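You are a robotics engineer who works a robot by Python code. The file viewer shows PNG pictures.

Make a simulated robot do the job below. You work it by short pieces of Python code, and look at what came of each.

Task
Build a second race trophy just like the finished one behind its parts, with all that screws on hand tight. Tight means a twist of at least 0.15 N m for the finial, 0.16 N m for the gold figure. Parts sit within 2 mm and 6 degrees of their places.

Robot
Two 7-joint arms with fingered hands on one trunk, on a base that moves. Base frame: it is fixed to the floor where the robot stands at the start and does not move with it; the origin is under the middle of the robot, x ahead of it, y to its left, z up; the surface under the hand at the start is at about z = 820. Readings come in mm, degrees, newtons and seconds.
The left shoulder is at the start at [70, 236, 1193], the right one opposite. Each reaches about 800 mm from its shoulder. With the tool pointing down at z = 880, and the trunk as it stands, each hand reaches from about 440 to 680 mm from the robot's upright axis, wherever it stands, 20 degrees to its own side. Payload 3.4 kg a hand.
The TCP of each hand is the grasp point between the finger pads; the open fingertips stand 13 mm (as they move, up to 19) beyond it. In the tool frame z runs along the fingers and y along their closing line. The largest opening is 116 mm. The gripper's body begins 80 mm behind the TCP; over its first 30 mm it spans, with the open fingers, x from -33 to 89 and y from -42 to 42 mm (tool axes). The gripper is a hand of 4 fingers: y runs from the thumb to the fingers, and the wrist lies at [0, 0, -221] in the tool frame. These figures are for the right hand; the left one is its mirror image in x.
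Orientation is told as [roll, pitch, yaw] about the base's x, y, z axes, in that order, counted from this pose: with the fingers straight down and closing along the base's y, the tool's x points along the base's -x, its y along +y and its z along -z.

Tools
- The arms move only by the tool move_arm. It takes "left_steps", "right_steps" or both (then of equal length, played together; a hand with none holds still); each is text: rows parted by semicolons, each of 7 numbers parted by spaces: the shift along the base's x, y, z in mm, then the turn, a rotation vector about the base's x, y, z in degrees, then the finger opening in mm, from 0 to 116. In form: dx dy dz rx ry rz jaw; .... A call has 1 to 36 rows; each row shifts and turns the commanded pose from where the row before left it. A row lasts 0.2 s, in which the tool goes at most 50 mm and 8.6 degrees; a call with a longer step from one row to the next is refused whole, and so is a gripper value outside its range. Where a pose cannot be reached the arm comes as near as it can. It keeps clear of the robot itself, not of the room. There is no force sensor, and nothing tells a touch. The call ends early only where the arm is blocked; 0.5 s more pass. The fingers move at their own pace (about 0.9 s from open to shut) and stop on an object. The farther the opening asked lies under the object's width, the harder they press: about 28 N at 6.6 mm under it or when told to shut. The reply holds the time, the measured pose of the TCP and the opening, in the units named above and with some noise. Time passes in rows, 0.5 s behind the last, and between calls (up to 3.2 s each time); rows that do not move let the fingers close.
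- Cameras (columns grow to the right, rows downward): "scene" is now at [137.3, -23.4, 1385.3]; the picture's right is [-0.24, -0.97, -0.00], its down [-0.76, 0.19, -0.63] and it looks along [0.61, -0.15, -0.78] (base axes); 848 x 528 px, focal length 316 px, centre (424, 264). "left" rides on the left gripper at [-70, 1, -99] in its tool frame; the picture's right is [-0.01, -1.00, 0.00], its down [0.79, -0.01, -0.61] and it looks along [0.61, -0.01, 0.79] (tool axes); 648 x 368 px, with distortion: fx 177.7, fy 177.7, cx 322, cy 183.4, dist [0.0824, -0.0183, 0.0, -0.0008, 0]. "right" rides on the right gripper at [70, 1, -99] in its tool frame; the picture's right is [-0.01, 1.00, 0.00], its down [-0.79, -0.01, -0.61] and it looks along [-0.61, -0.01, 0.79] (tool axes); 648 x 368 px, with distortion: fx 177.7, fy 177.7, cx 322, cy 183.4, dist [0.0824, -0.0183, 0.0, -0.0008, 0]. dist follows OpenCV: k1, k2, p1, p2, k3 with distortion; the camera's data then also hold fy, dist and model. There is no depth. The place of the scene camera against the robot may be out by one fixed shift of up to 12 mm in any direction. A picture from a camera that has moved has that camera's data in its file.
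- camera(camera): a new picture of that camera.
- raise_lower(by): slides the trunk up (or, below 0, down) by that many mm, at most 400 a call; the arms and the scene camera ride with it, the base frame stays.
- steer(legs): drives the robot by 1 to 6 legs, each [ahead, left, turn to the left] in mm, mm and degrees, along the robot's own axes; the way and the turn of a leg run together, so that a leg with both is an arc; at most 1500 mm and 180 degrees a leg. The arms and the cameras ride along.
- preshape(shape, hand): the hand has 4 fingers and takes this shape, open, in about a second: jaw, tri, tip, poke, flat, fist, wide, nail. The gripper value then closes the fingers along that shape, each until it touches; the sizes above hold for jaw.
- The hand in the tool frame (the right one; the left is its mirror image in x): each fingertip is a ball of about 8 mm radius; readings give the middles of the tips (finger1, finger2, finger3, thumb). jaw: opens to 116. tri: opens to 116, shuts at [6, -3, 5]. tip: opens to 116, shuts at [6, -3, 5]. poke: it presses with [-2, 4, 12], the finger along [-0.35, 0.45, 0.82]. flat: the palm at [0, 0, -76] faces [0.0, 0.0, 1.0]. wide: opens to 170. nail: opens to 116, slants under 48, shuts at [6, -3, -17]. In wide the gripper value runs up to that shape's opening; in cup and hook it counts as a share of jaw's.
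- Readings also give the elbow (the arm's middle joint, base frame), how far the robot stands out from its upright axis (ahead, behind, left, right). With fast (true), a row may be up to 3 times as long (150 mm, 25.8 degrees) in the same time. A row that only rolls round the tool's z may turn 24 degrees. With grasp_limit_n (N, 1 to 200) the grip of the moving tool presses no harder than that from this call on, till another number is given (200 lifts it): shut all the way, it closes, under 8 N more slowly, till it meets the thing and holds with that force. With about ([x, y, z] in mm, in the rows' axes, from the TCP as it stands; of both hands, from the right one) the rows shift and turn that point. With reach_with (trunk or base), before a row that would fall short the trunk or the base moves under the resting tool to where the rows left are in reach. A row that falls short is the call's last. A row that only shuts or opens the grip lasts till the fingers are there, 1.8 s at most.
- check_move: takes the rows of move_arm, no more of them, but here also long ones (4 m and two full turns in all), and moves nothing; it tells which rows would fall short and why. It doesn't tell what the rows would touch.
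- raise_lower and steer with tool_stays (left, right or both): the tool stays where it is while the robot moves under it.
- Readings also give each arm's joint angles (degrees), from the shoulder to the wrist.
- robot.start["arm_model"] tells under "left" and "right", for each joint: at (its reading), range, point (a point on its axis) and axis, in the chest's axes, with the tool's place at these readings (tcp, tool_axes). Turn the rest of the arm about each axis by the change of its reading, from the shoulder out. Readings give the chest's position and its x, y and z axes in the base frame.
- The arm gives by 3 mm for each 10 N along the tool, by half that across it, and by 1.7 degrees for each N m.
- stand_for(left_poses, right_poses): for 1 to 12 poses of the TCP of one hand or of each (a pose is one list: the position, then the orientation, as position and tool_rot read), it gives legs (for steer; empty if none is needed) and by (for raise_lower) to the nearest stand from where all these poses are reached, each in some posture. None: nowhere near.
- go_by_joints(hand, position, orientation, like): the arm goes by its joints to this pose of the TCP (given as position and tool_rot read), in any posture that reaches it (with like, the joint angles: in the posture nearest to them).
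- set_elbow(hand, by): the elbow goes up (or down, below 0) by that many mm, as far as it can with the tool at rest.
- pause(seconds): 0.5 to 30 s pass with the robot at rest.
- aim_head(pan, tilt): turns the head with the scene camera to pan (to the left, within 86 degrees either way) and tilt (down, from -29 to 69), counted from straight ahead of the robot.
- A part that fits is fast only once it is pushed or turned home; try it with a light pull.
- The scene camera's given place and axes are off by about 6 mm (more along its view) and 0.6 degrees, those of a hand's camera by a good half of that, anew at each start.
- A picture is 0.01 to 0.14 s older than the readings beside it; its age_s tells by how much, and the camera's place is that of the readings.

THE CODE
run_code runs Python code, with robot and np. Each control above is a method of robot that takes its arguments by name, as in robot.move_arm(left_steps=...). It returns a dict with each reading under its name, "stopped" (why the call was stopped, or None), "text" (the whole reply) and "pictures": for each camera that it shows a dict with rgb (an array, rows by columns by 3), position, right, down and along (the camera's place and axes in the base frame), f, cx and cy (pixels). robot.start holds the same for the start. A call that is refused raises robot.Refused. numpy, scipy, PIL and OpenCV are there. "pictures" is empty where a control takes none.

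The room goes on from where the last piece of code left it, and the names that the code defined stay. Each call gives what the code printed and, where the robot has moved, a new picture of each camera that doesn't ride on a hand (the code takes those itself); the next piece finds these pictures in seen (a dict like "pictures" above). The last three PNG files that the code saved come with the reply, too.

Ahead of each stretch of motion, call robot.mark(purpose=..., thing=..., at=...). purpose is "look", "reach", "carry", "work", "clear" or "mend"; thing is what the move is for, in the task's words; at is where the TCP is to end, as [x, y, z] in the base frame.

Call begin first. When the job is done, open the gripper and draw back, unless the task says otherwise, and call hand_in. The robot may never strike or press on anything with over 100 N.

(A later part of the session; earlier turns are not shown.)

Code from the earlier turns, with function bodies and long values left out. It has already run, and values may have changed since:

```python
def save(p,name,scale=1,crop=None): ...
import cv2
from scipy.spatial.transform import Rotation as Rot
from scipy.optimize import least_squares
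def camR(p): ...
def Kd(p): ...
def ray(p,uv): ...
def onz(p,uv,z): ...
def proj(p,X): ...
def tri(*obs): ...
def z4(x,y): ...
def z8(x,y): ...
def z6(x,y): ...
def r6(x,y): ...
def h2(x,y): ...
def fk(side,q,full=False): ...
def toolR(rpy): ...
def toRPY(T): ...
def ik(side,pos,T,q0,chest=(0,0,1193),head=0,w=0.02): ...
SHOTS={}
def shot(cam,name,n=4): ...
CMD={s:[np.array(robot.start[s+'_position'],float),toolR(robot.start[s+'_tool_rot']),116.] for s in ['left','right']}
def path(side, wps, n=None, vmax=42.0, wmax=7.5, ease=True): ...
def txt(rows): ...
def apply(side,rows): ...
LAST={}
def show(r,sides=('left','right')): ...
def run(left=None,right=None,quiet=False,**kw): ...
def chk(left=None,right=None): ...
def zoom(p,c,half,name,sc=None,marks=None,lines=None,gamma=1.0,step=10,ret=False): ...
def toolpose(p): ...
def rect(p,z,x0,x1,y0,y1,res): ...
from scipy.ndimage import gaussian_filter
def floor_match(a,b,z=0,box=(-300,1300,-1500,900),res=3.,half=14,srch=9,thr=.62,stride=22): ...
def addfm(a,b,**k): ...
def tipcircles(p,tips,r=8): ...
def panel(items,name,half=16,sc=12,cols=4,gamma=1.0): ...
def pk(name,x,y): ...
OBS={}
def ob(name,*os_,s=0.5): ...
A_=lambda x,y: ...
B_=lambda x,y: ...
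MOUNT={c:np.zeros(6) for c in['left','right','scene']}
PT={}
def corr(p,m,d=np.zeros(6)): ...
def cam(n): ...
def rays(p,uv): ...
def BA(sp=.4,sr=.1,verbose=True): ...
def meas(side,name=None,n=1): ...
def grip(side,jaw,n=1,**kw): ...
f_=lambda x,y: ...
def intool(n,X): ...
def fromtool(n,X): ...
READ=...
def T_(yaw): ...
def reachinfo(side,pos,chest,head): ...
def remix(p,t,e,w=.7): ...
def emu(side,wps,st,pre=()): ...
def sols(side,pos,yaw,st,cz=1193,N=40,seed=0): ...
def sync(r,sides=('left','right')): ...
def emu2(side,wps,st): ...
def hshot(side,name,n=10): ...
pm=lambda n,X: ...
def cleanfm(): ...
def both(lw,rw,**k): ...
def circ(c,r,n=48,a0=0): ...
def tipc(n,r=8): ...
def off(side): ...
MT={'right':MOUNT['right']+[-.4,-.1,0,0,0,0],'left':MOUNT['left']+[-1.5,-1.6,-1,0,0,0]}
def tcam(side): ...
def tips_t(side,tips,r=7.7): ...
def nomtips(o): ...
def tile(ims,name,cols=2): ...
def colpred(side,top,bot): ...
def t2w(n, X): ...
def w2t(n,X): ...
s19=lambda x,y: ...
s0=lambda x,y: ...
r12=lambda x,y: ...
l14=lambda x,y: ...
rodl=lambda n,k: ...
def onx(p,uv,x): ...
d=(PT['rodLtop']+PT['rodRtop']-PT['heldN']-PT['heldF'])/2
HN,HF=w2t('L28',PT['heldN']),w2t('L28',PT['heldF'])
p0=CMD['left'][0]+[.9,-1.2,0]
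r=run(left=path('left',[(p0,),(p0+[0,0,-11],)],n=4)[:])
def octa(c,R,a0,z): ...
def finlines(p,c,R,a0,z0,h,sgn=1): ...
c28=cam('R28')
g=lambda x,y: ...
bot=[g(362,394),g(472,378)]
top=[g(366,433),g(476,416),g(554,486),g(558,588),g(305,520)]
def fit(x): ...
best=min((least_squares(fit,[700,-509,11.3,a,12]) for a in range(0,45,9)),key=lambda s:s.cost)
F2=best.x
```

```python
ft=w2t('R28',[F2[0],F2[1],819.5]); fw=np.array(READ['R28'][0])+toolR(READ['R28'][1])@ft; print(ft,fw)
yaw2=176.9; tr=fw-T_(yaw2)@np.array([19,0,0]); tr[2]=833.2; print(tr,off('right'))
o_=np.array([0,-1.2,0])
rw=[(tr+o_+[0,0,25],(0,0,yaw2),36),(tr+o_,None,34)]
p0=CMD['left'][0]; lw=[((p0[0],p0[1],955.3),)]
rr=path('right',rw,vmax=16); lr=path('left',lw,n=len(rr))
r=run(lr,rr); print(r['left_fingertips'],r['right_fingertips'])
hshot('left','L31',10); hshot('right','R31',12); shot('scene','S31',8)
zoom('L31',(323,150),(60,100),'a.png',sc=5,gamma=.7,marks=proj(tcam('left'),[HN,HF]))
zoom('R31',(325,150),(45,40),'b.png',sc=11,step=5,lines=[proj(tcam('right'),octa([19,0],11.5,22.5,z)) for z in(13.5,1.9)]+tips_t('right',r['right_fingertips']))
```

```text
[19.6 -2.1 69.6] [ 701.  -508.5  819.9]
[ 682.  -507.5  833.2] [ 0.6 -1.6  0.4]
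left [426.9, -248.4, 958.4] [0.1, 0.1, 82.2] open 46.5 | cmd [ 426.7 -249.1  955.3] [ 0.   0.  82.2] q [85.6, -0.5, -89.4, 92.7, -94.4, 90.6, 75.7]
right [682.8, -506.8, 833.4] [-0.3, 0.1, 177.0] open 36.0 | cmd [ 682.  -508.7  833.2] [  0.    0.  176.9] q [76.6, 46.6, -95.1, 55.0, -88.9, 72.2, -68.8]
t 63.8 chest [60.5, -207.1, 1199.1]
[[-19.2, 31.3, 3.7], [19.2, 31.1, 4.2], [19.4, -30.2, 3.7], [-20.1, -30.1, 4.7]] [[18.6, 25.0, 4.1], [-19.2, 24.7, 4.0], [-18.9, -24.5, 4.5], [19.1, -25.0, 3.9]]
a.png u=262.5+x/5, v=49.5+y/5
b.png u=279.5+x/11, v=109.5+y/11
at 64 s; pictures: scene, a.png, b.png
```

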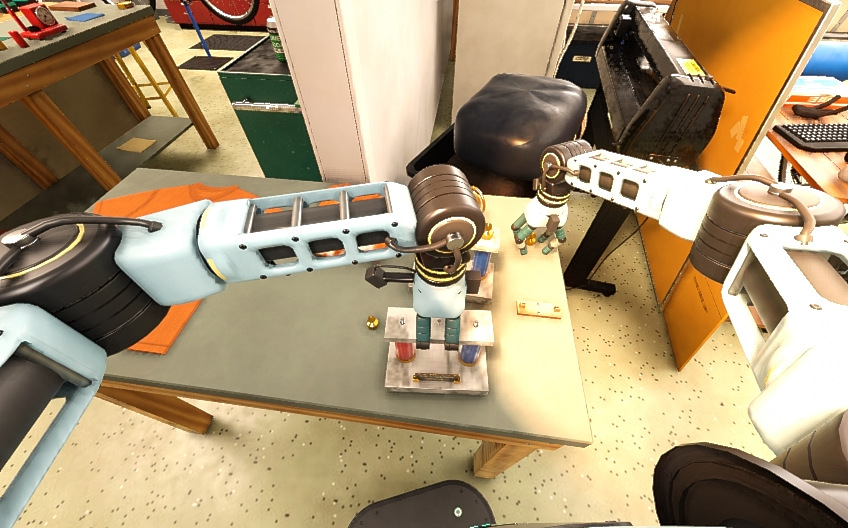

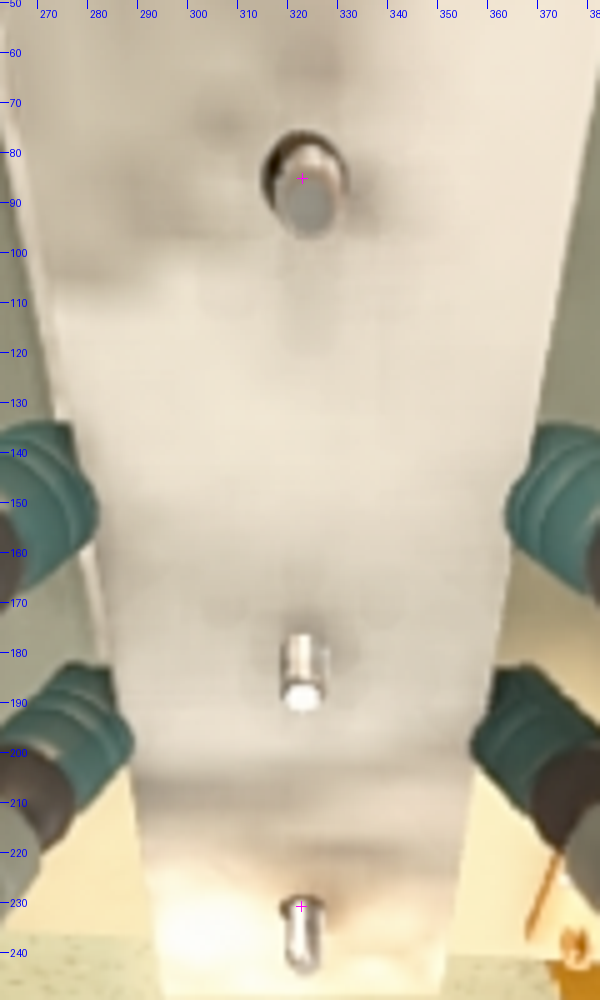

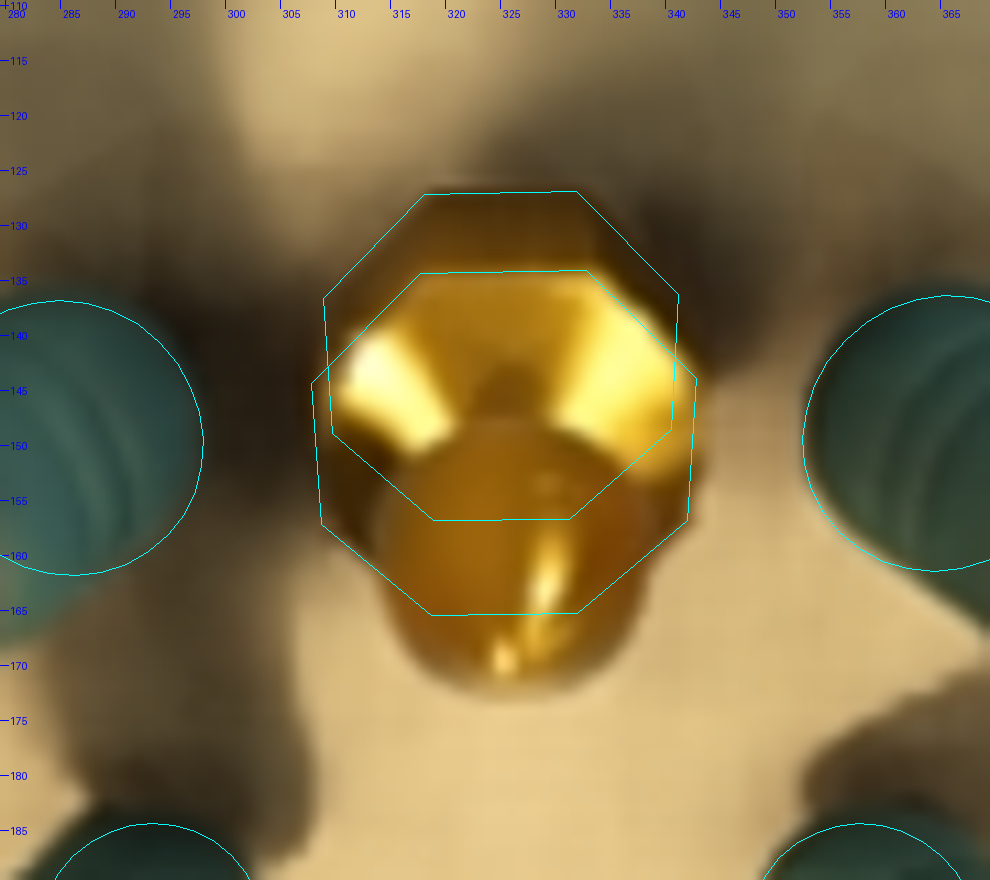

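```python
robot.mark(purpose='reach',thing='finial',at=[682,-507,833])
r=run(np.array([[0,0,1.5,0,0,0,56],[0,0,1,0,0,0,64],[0,0,0,0,0,0,64.]]),np.array([[0,0,0,0,0,0,27],[0,0,0,0,0,0,20],[0,0,0,0,0,0,0.]]),grasp_limit_n=20)
print(r['right_fingertips']); hshot('right','R32',8)
robot.mark(purpose='carry',thing='finial (left hand clear of the top plate)',at=[405,-300,983])
pl,pr=CMD['left'][0].copy(),CMD['right'][0].copy()
r=run(path('left',[((pl[0],pl[1],1000),)],n=4),path('right',[(pr+[0,0,35],)],n=4)); print(r['right_fingertips'])
hshot('right','R33',12); hshot('left','L33',12); shot('scene','S33',10)
fl=[proj(tcam('right'),octa([19,0],11.5,22.5,z)) for z in(13.5,1.9)]
tile([zoom(n,(325,155),(45,45),None,sc=7,step=5,ret=True,lines=fl) for n in['R32','R33']],'b.png')
zoom('L33',(323,130),(70,100),'a.png',sc=5,marks=proj(cam('L33'),[PT['rodLtop'],PT['rodRtop']]))
def fitoct(p,bot,top,c0,z0,R=11.5,h=11.6,sg=1):
    def f(x):
        B=proj(p,octa(x[:2],R,x[2],z0)); Tt=proj(p,octa(x[:2],R,x[2],z0+sg*h))
        return np.concatenate([B[np.argmin(np.linalg.norm(B-b,axis=1))]-b for b in bot]+[Tt[np.argmin(np.linalg.norm(Tt-b,axis=1))]-b for b in top])
    s=min((least_squares(f,[c0[0],c0[1],a]) for a in range(0,45,9)),key=lambda s:s.cost); return s.x,s.cost
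g=lambda x,y:np.array([340.5+x/18,91.5+y/18])
print(fitoct(cam('L15'),[g(255,112),g(428,90)],[g(288,160),g(485,148),g(592,262),g(165,295),g(150,470)],PT['fin1tip'],819.5))
```

```text
left [426.5, -246.9, 959.6] [0.1, 0.0, 82.1] open 63.2 | cmd [ 426.7 -249.1  957.8] [ 0.   0.  82.2] q [85.7, -0.5, -89.3, 92.7, -94.3, 90.8, 75.7]
right [681.8, -507.5, 832.0] [-0.4, 0.1, 176.9] open 21.8 | cmd [ 682.  -508.7  833.2] [  0.    0.  176.9] q [76.5, 46.6, -95.1, 55.0, -88.8, 72.0, -68.8]
t 64.9 chest [60.8, -207.3, 1199.0]
[[18.5, 15.1, 3.3], [-19.1, 6.2, -1.0], [-19.0, -5.3, -1.2], [18.9, -16.6, 1.5]]
left [426.1, -247.4, 1000.3] [0.1, 0.0, 82.1] open 63.0 | cmd [ 426.7 -249.1 1000. ] [ 0.   0.  82.2] q [89.4, -0.7, -85.1, 92.9, -90.4, 94.8, 76.1]
right [681.8, -507.3, 866.4] [-0.4, 0.1, 176.9] open 21.4 | cmd [ 682.  -508.7  868.2] [  0.    0.  176.9] q [80.1, 49.3, -94.4, 59.5, -89.3, 76.1, -67.0]
t 66.3 chest [60.9, -207.4, 1199.0]
[[18.5, 15.1, 3.3], [-19.1, 6.2, -1.0], [-19.4, -5.6, 0.1], [18.9, -16.6, 1.5]]
a.png u=252.5+x/5, v=29.5+y/5
(array([ 507.4, -133.2,   46. ]), np.float64(0.8380537245425808))
at 66 s; pictures: scene, b.png, a.png
```

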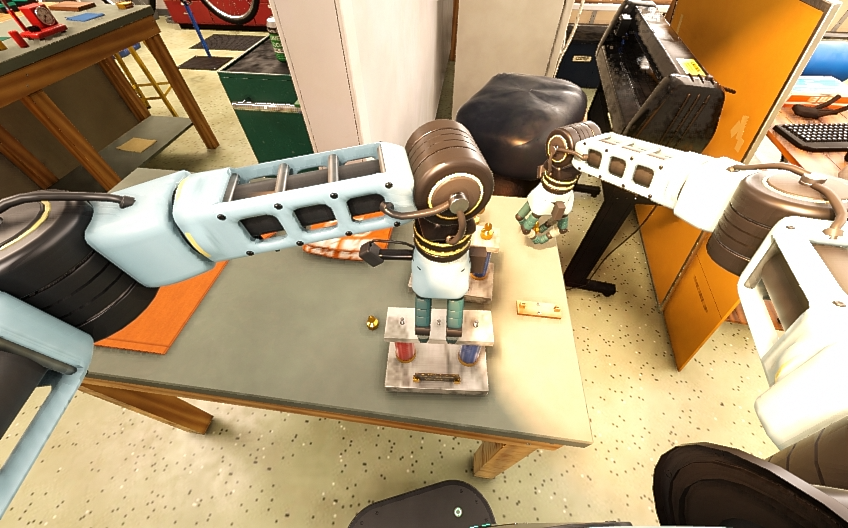

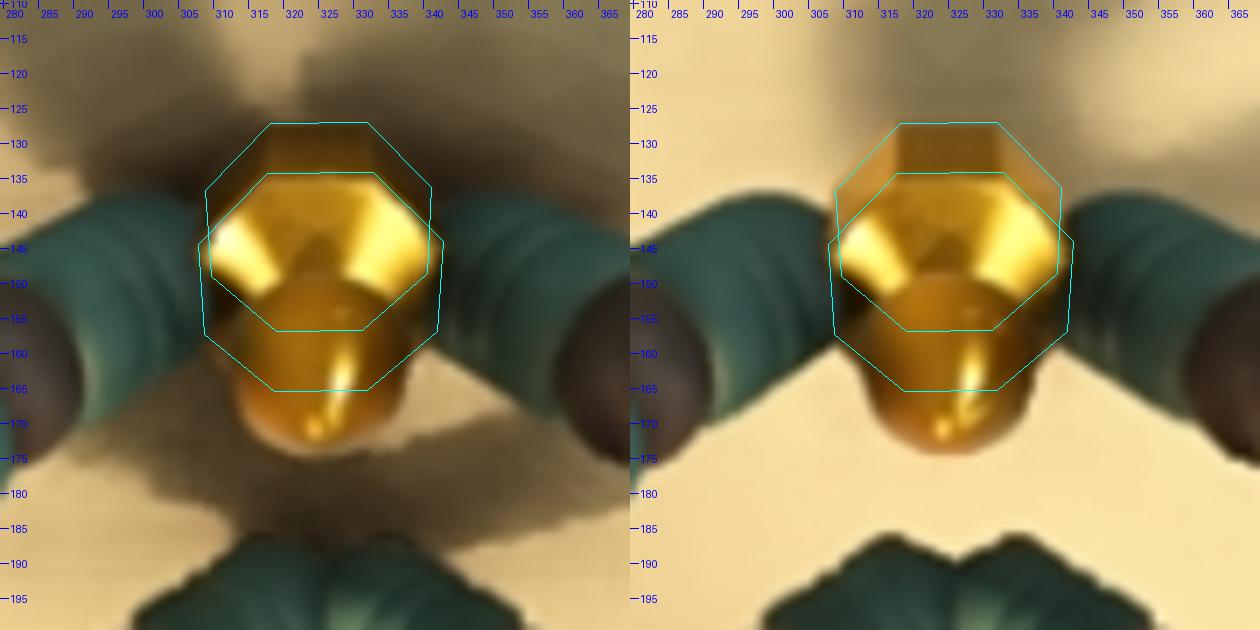

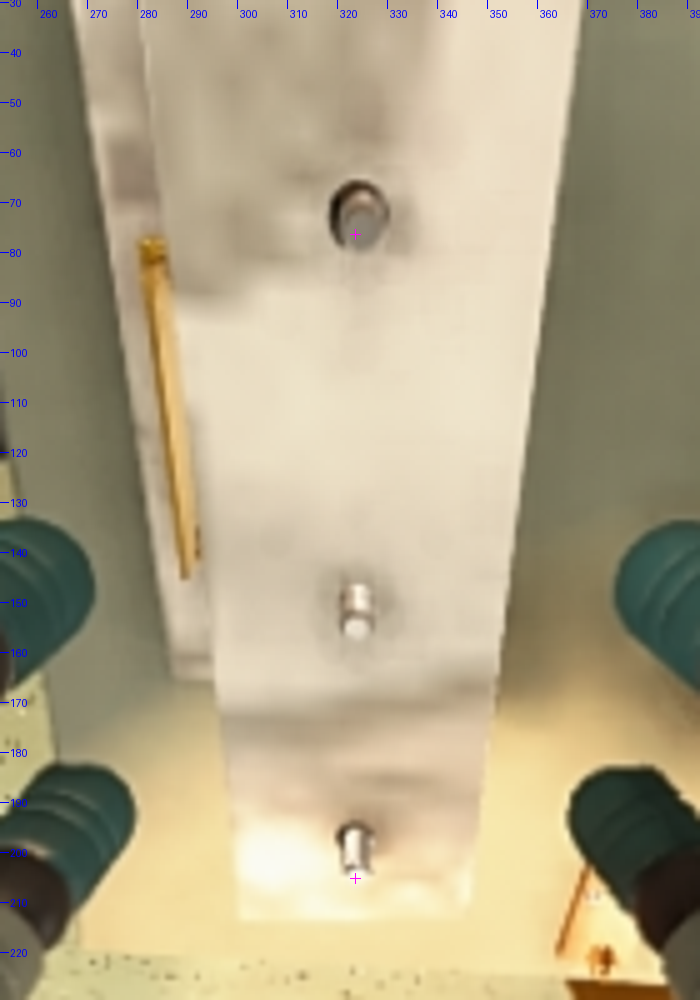

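```python
F1=np.array([507.4,-133.2,819.5]); yaw1=158.5
tl=F1-T_(yaw1)@np.array([-19,0,0])
lw=[((480,-170,1003),(0,0,112),48),((tl[0],tl[1]-1,975),(0,0,140),40),((tl[0],tl[1]-1.5,880),(0,0,yaw1),38)]
rw=[((660,-508,935),(0,0,200)),((590,-495,990),(0,0,245)),((490,-410,1005),(0,0,300)),((450.7,-320.5,990),(0,0,335))]
lr,rr=both(lw,rw,vmax=40,wmax=8.3); print(len(lr),np.abs(rr[:,5]).max()); chk(lr,rr)
r=run(lr,rr); print(r['right_fingertips']); print([l for l in r['text'].split('\n') if 'allow' in l])
hshot('right','R34',12); hshot('left','L34',12); shot('scene','S34',10)
zoom('R34',(325,140),(50,55),'a.png',sc=9,step=5,lines=fl,marks=proj(cam('R34'),[PT['rodRtop']]))
zoom('L34',(323,120),(30,30),'b.png',sc=14,step=5,lines=finlines(cam('L34'),F1,11.5,46,819.5,11.6))
save(SHOTS['R34'],'r.png',2)
```

```text
21 7.905000000000019
every row is in reach
left fingertips at the last pose, as now bent (base frame): [[492.0, -170.0, 875.0], [527.0, -184.0, 876.0], [557.0, -109.0, 876.0], [521.0, -96.0, 876.0]]
right fingertips at the last pose, as now bent (base frame): [[440.0, -297.0, 987.0], [471.0, -322.0, 991.0], [466.0, -332.0, 990.0], [427.0, -326.0, 988.0]]
left [524.8, -139.2, 880.6] [0.0, -0.3, 158.6] open 37.2 | cmd [ 525.1 -141.7  880. ] [  0.    0.  158.5] q [78.3, 11.3, -92.2, 79.9, -100.5, 83.8, 128.6]
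right [450.1, -320.4, 990.4] [-0.2, -0.2, -25.1] open 21.0 | cmd [ 450.7 -320.5  990. ] [  0.   0. -25.] q [94.9, 58.0, -92.2, 128.9, -86.9, 90.1, -164.5]
t 71.6 chest [61.2, -206.9, 1198.7]
[[19.3, 13.5, 2.3], [-19.1, 6.2, -1.0], [-19.4, -5.6, 0.1], [19.1, -16.7, 2.5]]
["left joints allow a turn about the tool's z of: [300.0, -40.0]", "right joints allow a turn about the tool's z of: [330.0, 0.0]"]
a.png u=274.5+x/9, v=84.5+y/9
b.png u=292.5+x/14, v=89.5+y/14
at 72 s; pictures: scene, a.png, b.png, r.png
```

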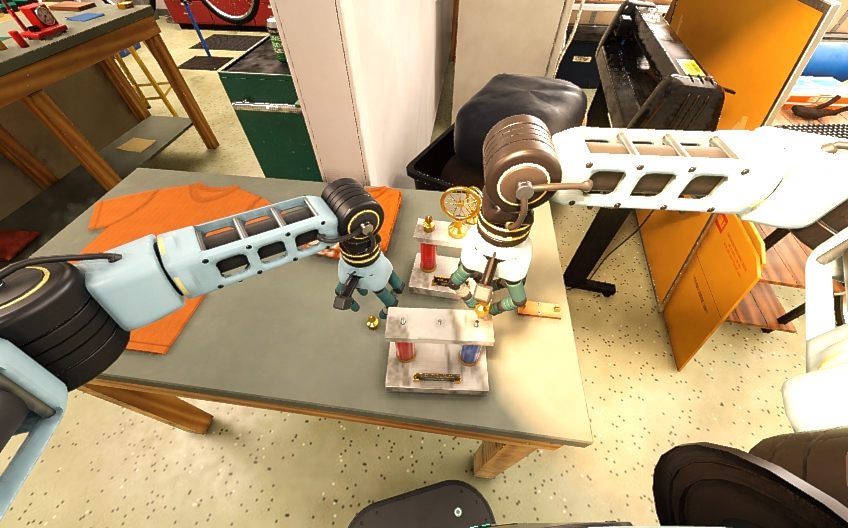

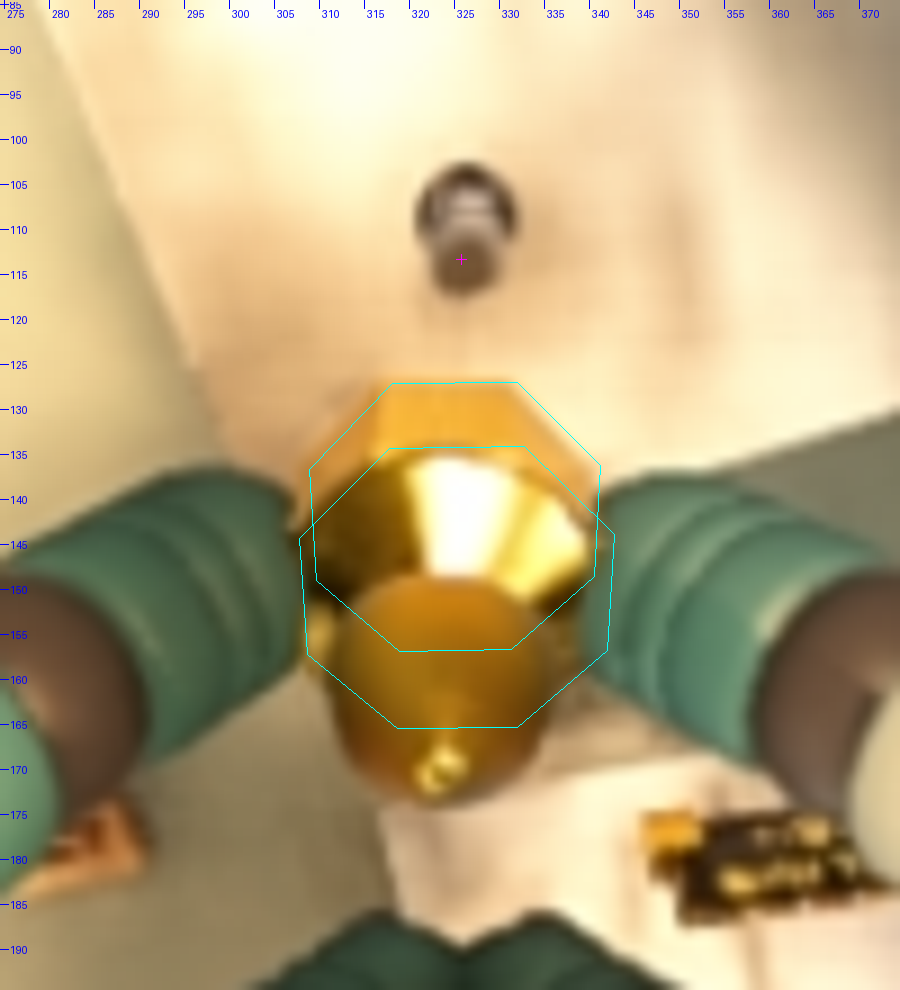

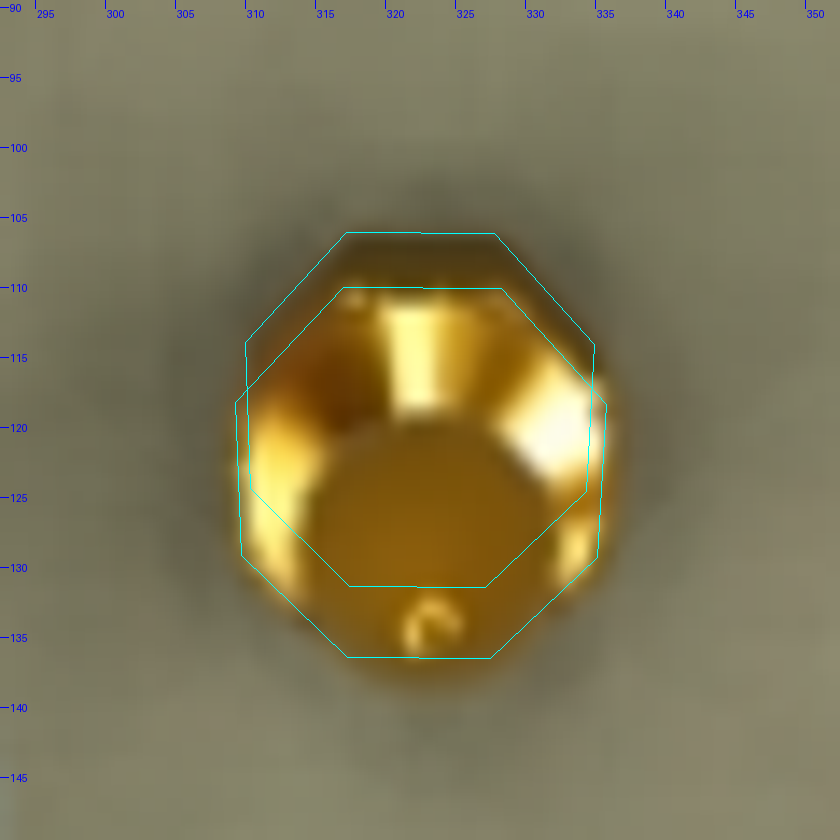

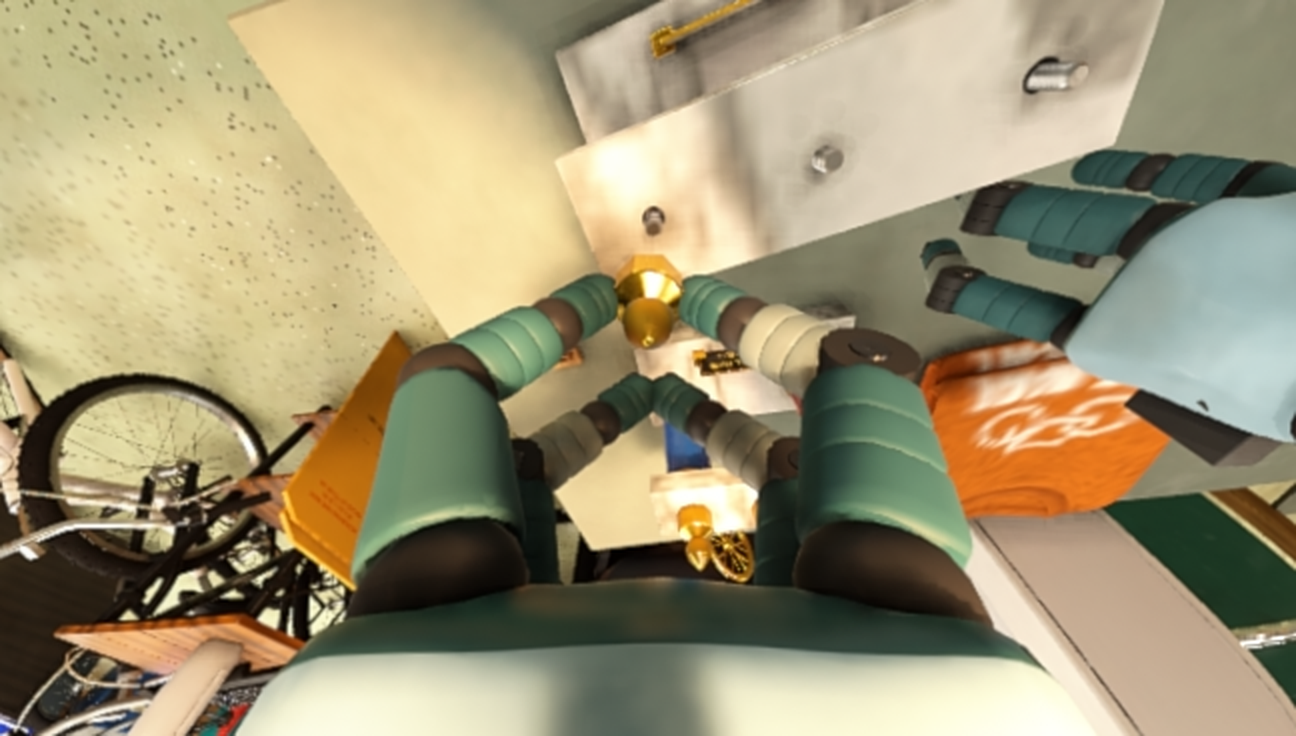

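```python
g=lambda x,y:np.array([274.5+x/9,84.5+y/9])
for z0 in(11.5,12.3,13.1): print(z0,fitoct(tcam('right'),[g(378,382),g(511,380),g(298,470),g(588,470)],[g(372,458),g(518,455)],[19,0],z0,sg=-1),onz(tcam('right'),g(442,770),z0-34.5))
FB=np.r_[fitoct(tcam('right'),[g(378,382),g(511,380),g(298,470),g(588,470)],[g(372,458),g(518,455)],[19,0],12.3,sg=-1)[0][:2],12.3]
tip_t=onz(tcam('right'),g(465,264),21.8); Tr=toolR(LAST['right_tool_rot']); d=Tr@(tip_t-FB)+[0,0,2.5]; print(FB,tip_t,d)
ft=w2t('L34',F1+[0,0,0])+[0.2,-.3,0]; fw=np.array(READ['L34'][0])+toolR(READ['L34'][1])@ft; tl=fw-T_(yaw1)@np.array([-19,0,0]); tl[2]=833.4; print(ft,tl,off('left'))
ol=np.array([0,-1.6,-.5])
lr=path('left',[(tl+ol+[0,0,25],None,34),(tl+ol,None,33)],vmax=16)
rr=path('right',[(CMD['right'][0]+d*[.7,.7,.3],),(CMD['right'][0]+d,)],n=len(lr))
robot.mark(purpose='carry',thing='finial',at=[436,-313,981])
r=run(lr,rr); print(r['right_fingertips'])
hshot('right','R35',12); hshot('left','L35',12); shot('scene','S35',10)
ob('rodRtop',('R34',g(465,264)),s=.4)
print('finial bottom',t2w('R35',FB),'rod',PT['rodRtop'])
zoom('R35',(325,140),(50,55),'a.png',sc=9,step=5,lines=[proj(tcam('right'),octa(FB,11.5,22.5,z)) for z in(12.3,.7)],marks=proj(cam('R35'),[PT['rodRtop'],[*PT['rodRtop'][:2],958]]))
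zoom('L35',(323,150),(45,40),'b.png',sc=11,step=5,lines=[proj(tcam('left'),octa([-19,0],11.5,22.5,z)) for z in(13.7,2.1)]+tips_t('left',r['left_fingertips']))
zoom('S35',(470,318),(35,30),'c.png',sc=14,step=5,marks=proj(cam('S35'),[PT['rodRtop']]),lines=[proj(cam('S35'),circ([*PT['rodRtop'][:2],z],11)) for z in(971,982.6)])
```

```text
11.5 (array([19.6, -0.9, 23.1]), np.float64(1.0322058537021537)) [ 21.   -1.2 -23. ]
12.3 (array([19.3, -0.9, 23.1]), np.float64(1.1230370964926362)) [ 20.4  -1.2 -22.2]
13.1 (array([18.9, -0.9, 23.1]), np.float64(1.2567836358571496)) [ 19.9  -1.2 -21.4]
[19.3 -0.9 12.3] [35.2  0.9 21.8] [-13.7   8.3  -7.1]
[-17.4   0.3  61. ] [ 525.8 -140.   833.4] [ 0.3 -2.5 -0.6]
left [524.1, -139.9, 833.4] [0.0, -0.3, 158.6] open 33.8 | cmd [ 525.8 -141.6  832.9] [  0.    0.  158.5] q [74.1, 9.4, -95.0, 75.4, -103.5, 79.1, 127.1]
right [436.9, -311.1, 983.2] [-0.2, -0.2, -25.1] open 21.0 | cmd [ 437.  -312.2  982.9] [  0.   0. -25.] q [94.0, 56.5, -92.7, 130.9, -88.2, 89.2, -161.2]
t 73.0 chest [60.8, -207.0, 1198.7]
[[19.3, 13.5, 2.3], [-19.1, 6.2, -1.0], [-19.4, -5.6, 0.1], [19.1, -16.7, 2.5]]
finial bottom [ 419.7 -303.7  970.2] rod [ 419.  -304.7  968.7]
a.png u=274.5+x/9, v=84.5+y/9
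b.png u=277.5+x/11, v=109.5+y/11
c.png u=434.5+x/14, v=287.5+y/14
at 73 s; pictures: scene, a.png, b.png, c.png
```

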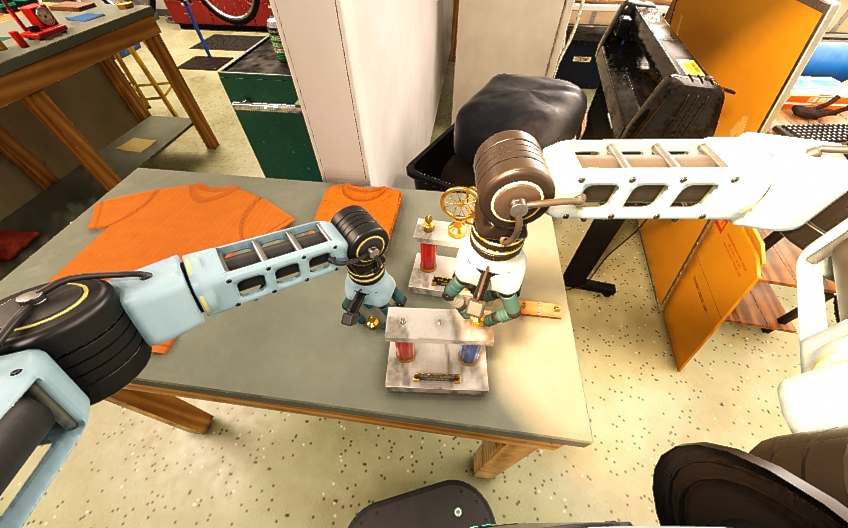

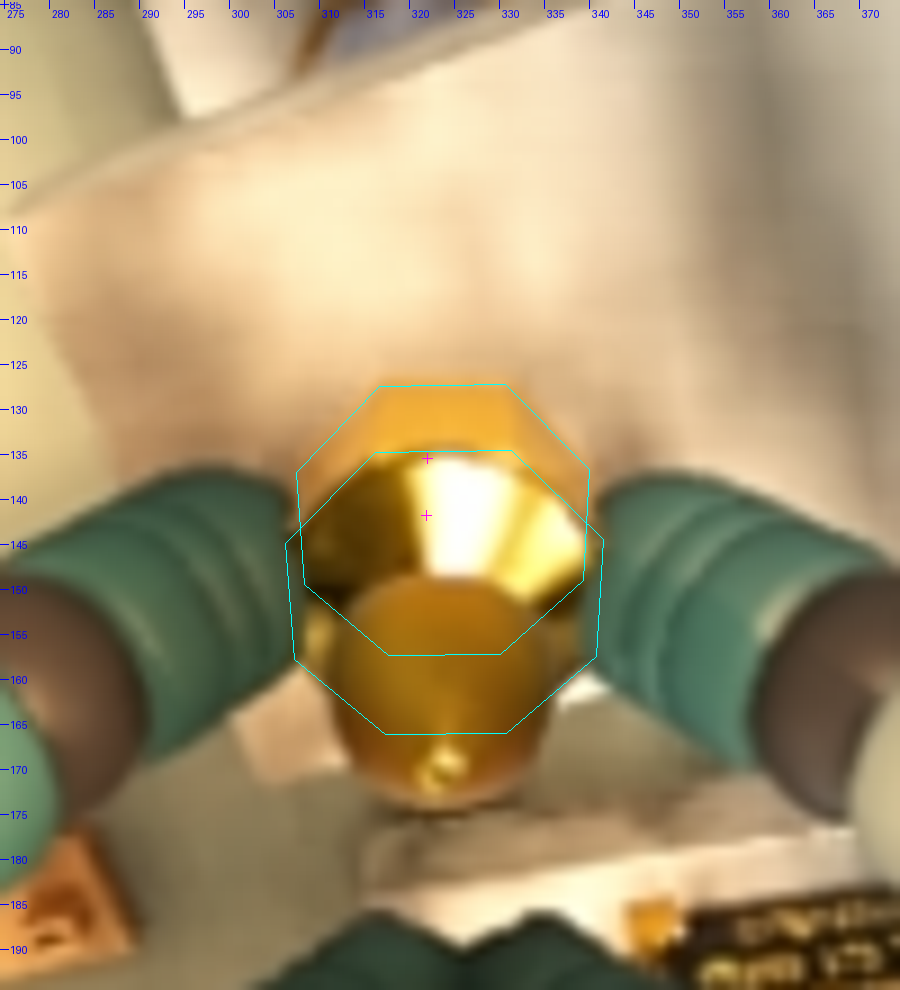

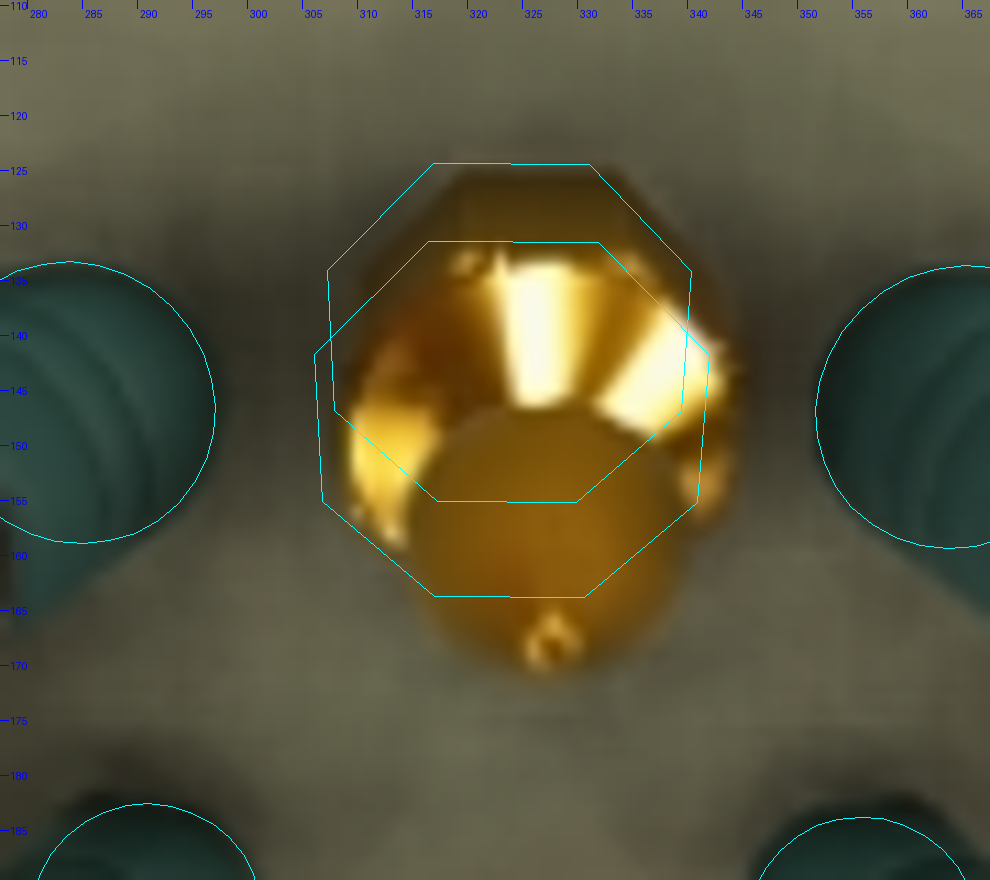

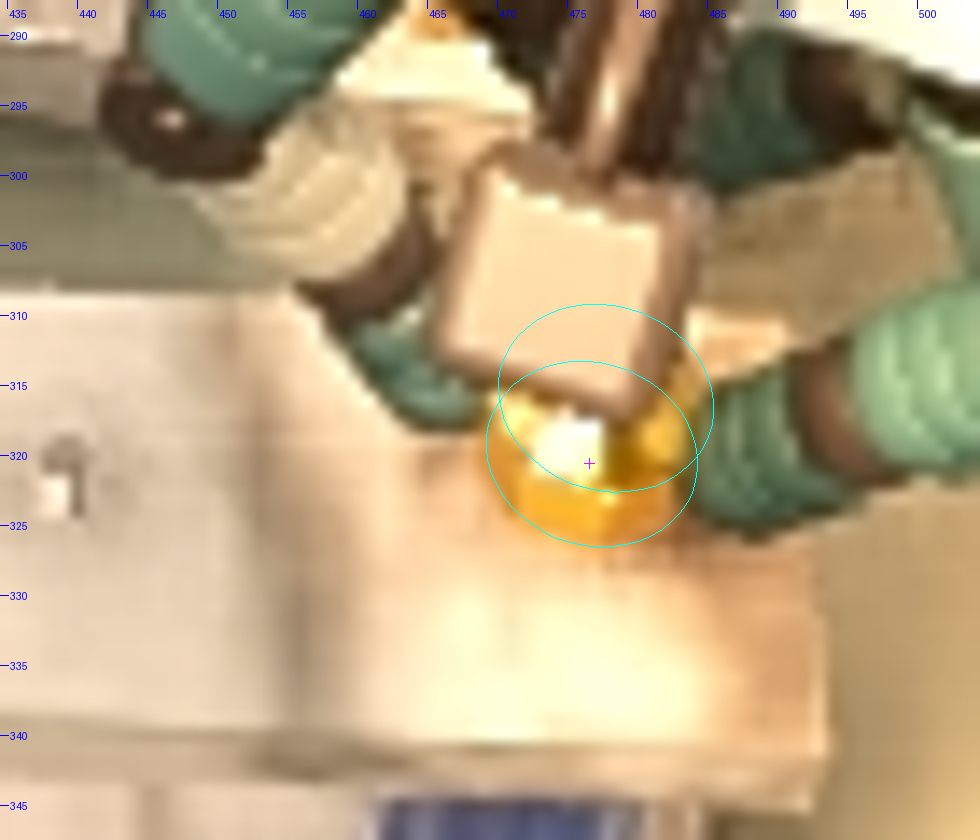

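```python
def plane_shift(a,b,z,box,res=.4):
    A,B=[rect(cam(n)|{'rgb':SHOTS[n]['rgb']},z,*box,res).astype(np.float32).mean(2) for n in(a,b)]
    hp=lambda I:gaussian_filter(I,1)-gaussian_filter(I,10)
    m=12; c=cv2.matchTemplate(hp(B),hp(A)[m:-m,m:-m],cv2.TM_CCOEFF_NORMED); y,x=np.unravel_index(c.argmax(),c.shape)
    return np.array([-(y-m)*res,-(x-m)*res]),round(float(c.max()),2)
print('R35 sees the plate shifted by',plane_shift('R34','R35',958,(392,455,-275,-215)),plane_shift('R34','R35',958,(385,412,-335,-260)))
print('R34 rod tip at',onz(cam('R34'),OBS['rodRtop']['R34'][0],968.6))
```

```text
R35 sees the plate shifted by (array([ 0. , -0.4]), 0.5) (array([-0.8,  3.2]), 0.67)
R34 rod tip at [ 419.4 -304.6  968.6]
at 73 s; pictures: none, as the robot has not moved
```

```python
dl_=CMD['left'][1]@np.array([.4,-1.6,0])
lr=np.array([np.r_[dl_,0,0,0,30],[0,0,0,0,0,0,27],[0,0,0,0,0,0,24],[0,0,0,0,0,0,20]])
rr=np.array([[-.3,-1.3,0,0,0,0,0],[0,0,-2,0,0,0,0],[0,0,-2,0,0,0,0],[0,0,-2,0,0,0,0]],float)
r=run(lr,rr); print(r['right_fingertips'])
hshot('right','R36',10)
robot.mark(purpose='reach',thing='finial',at=[525,-139,833])
r=grip('left',0,grasp_limit_n=20); print(r['left_fingertips']); show(r,['right'])
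hshot('left','L36',10)
zoom('R36',(325,150),(45,40),'a.png',sc=11,step=5,lines=[proj(tcam('right'),octa(FB,11.5,22.5,z)) for z in(12.3,.7)])
zoom('L36',(323,150),(45,40),'b.png',sc=11,step=5,lines=[proj(tcam('left'),octa([-19,0],11.5,22.5,z)) for z in(13.7,2.1)])
```

```text
left [526.5, -138.6, 832.7] [0.0, -0.3, 158.6] open 20.3 | cmd [ 526.8 -140.2  832.9] [  0.    0.  158.5] q [74.1, 9.5, -95.0, 75.2, -103.5, 79.0, 126.8]
right [436.6, -312.3, 977.5] [-0.2, -0.1, -25.1] open 21.0 | cmd [ 436.7 -313.5  976.9] [  0.   0. -25.] q [93.3, 56.7, -93.2, 131.0, -89.1, 88.7, -161.2]
t 74.4 chest [61.2, -206.9, 1198.7]
[[19.3, 13.5, 2.3], [-19.1, 6.2, -1.0], [-19.4, -5.6, 0.1], [19.1, -16.7, 2.5]]
left [526.5, -138.7, 832.7] [0.0, -0.3, 158.6] open 19.5 | cmd [ 526.8 -140.2  832.9] [  0.    0.  158.5] q [74.0, 9.5, -95.0, 75.2, -103.5, 79.0, 126.8]
t 75.1 chest [61.2, -206.9, 1198.7]
[[-18.7, 13.9, 4.0], [18.7, 5.0, 0.0], [18.5, -5.1, -0.2], [-18.1, -16.3, 2.8]]
right [436.8, -312.5, 977.6] [-0.2, -0.2, -25.1] open 21.0 | cmd [ 436.7 -313.5  976.9] [  0.   0. -25.] q [93.3, 56.8, -93.2, 131.0, -89.1, 88.7, -161.2]
t 75.1 chest [61.2, -206.9, 1198.7]
a.png u=279.5+x/11, v=109.5+y/11
b.png u=277.5+x/11, v=109.5+y/11
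at 75 s; pictures: scene, a.png, b.png
```

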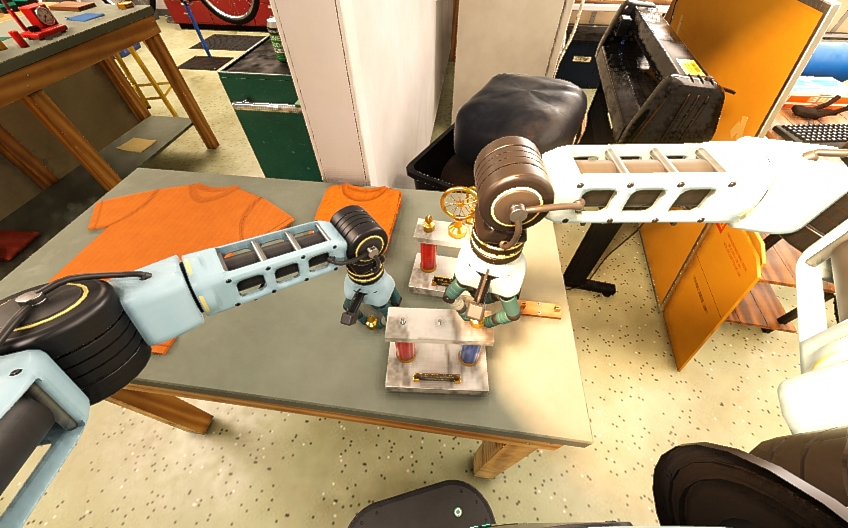

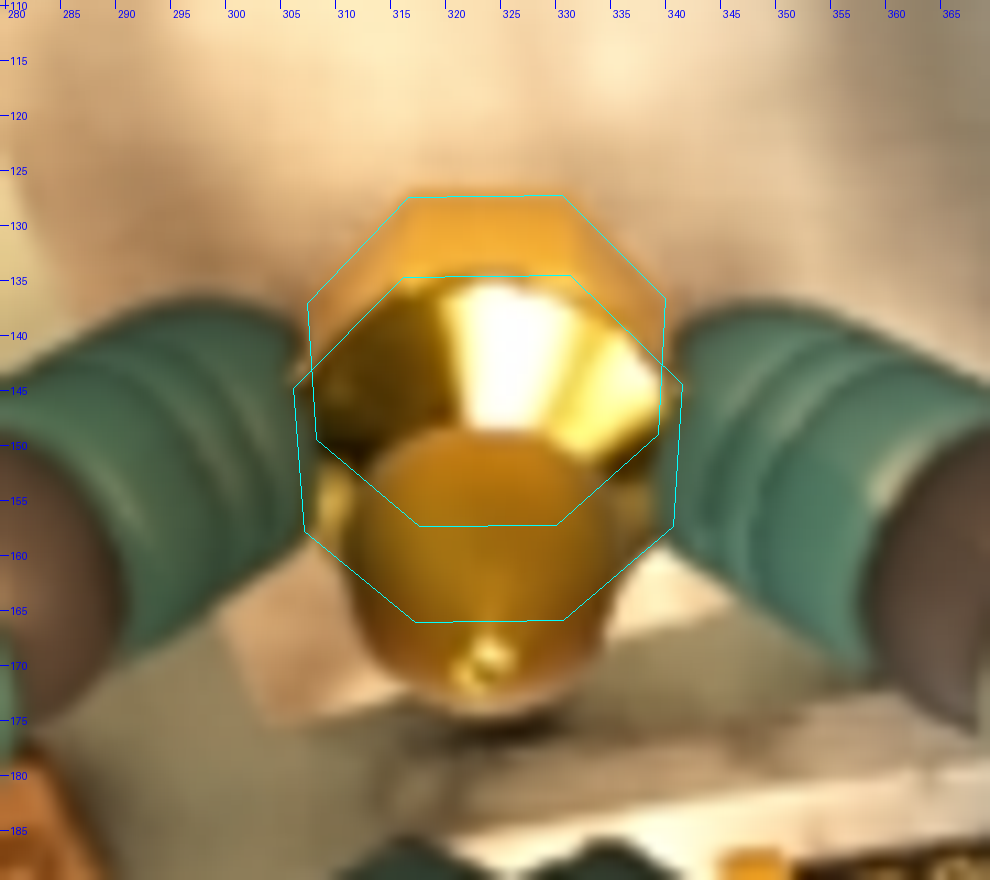

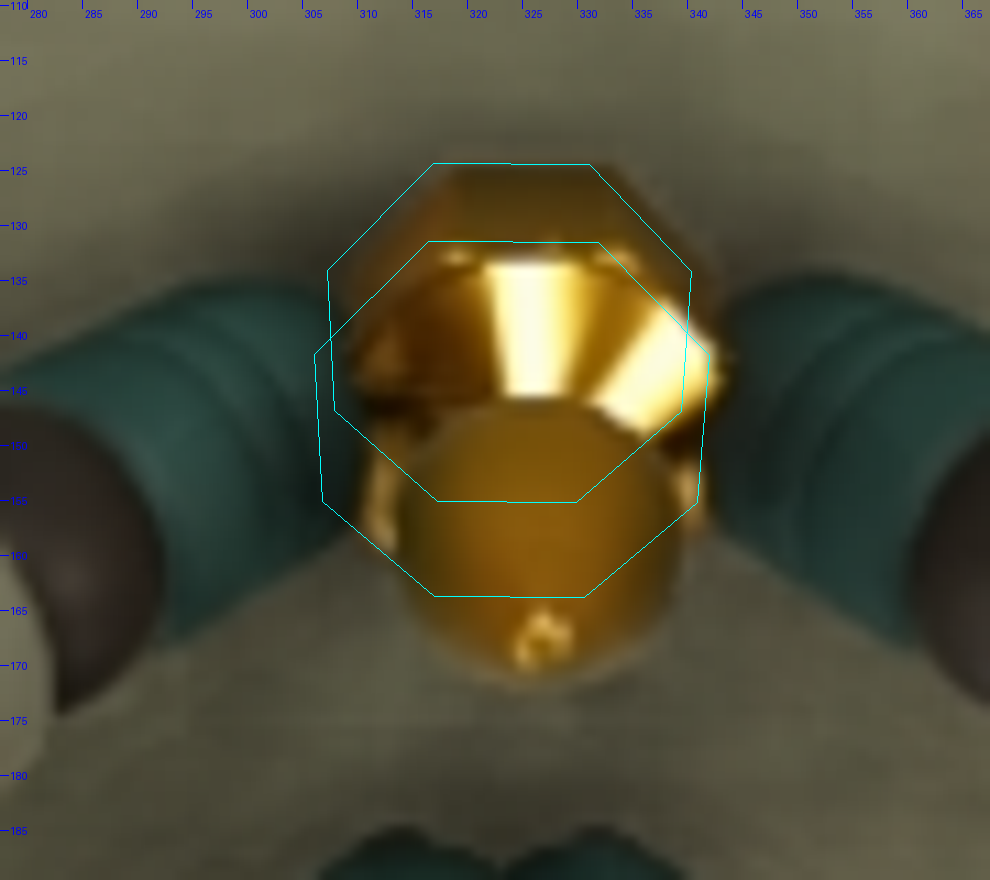

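```python
r=run(right=np.array([[0,0,-1.5,0,0,0,0],[0,0,-1,0,0,0,0]],float)); print(r['right_fingertips'])
hshot('right','R37',10)
zoom('R37',(325,150),(45,40),'a.png',sc=11,step=5,lines=[proj(tcam('right'),octa(FB,11.5,22.5,z)) for z in(12.3,.7)])
```

```text
right [437.5, -312.1, 975.4] [-0.2, -0.1, -25.1] open 21.0 | cmd [ 436.7 -313.5  974.4] [  0.   0. -25.] q [93.0, 56.7, -93.3, 130.9, -89.4, 88.5, -161.3]
t 75.9 chest [61.0, -207.0, 1198.7]
[[19.3, 13.5, 2.3], [-19.1, 6.2, -1.0], [-19.4, -5.6, 0.1], [18.0, -17.0, 2.9]]
a.png u=279.5+x/11, v=109.5+y/11
at 76 s; pictures: scene, a.png
```

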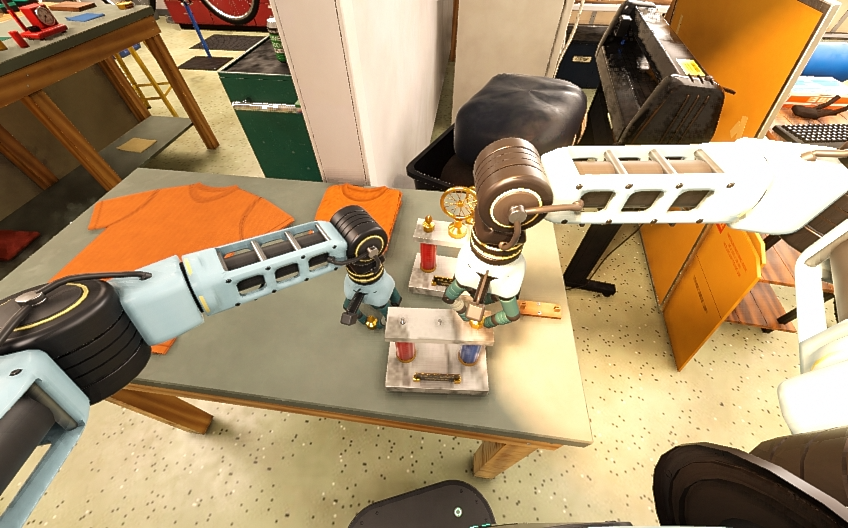

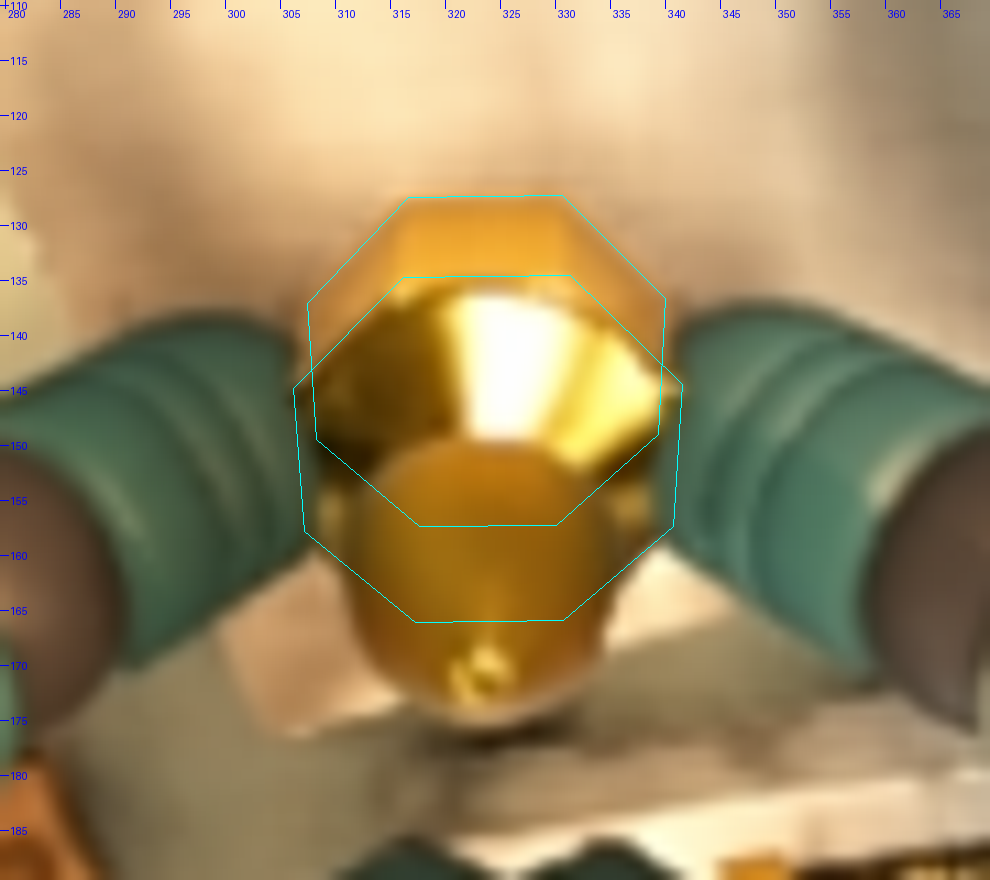

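```python
def screw_rows(side,cpt,ang,dz,jaw=0,step=8.4,centre=None):
    # turn by ang (deg, + = anticlockwise from above) about the vertical through tool point cpt
    p,T,_=CMD[side]; c=p+T@np.array([cpt[0],cpt[1],0]); n=int(np.ceil(abs(ang)/step)); rows=[]; pp=p
    dc=np.zeros(3) if centre is None else np.r_[np.array(centre)[:2]-c[:2],0]
    for i in range(1,n+1):
        Rz=Rot.from_euler('z',ang*i/n,degrees=True).as_matrix(); q=c+Rz@(p-c)+[0,0,dz*i/n]+dc*min(1,i/2)
        rows.append(np.r_[q-pp,0,0,ang/n,jaw]); pp=q
    return np.array(rows)
def axis_now(side,cpt):
    t=np.array(LAST[side+'_position']); return t+toolR(LAST[side+'_tool_rot'])@np.array([cpt[0],cpt[1],0])
def finview(n,side,cpt,zb,name=None,sc=8):
    return zoom(n,(325,150),(45,42),name,sc=sc,step=5,ret=name is None,lines=[proj(tcam(side),octa(cpt,11.5,22.5,z)) for z in(zb,zb-11.6)])
CP=np.array([19.0,-1.0]); print(axis_now('right',CP))
robot.mark(purpose='work',thing='finial',at=[427,-287,974])
rows=screw_rows('right',CP,-90,-.7); chk(right=screw_rows('right',CP,-300,-2))
r=run(right=rows); print(r['right_fingertips'],axis_now('right',CP))
hshot('right','R38',10); shot('scene','S38',8); finview('R38','right',FB,12.3,'a.png',11); save(SHOTS['R38'],'r.png',2)
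```

```text
[ 419.9 -304.9  975.4]
every row is in reach
right fingertips at the last pose, as now bent (base frame): [[411.0, -293.0, 969.0], [446.0, -277.0, 972.0], [453.0, -286.0, 971.0], [429.0, -318.0, 968.0]]
right [412.1, -323.1, 973.3] [-0.4, 0.1, -114.8] open 21.0 | cmd [ 412.  -324.   973.7] [   0.    0. -115.] q [92.2, 60.9, -92.8, 137.0, -89.6, 88.5, -69.8]
t 78.6 chest [60.4, -207.1, 1199.3]
[[19.3, 13.5, 2.3], [-19.1, 6.2, -1.0], [-19.4, -5.6, 0.1], [19.7, -17.2, 3.7]] [ 419.2 -305.4  973.3]
a.png u=279.5+x/11, v=107.5+y/11
at 79 s; pictures: scene, a.png, r.png
```

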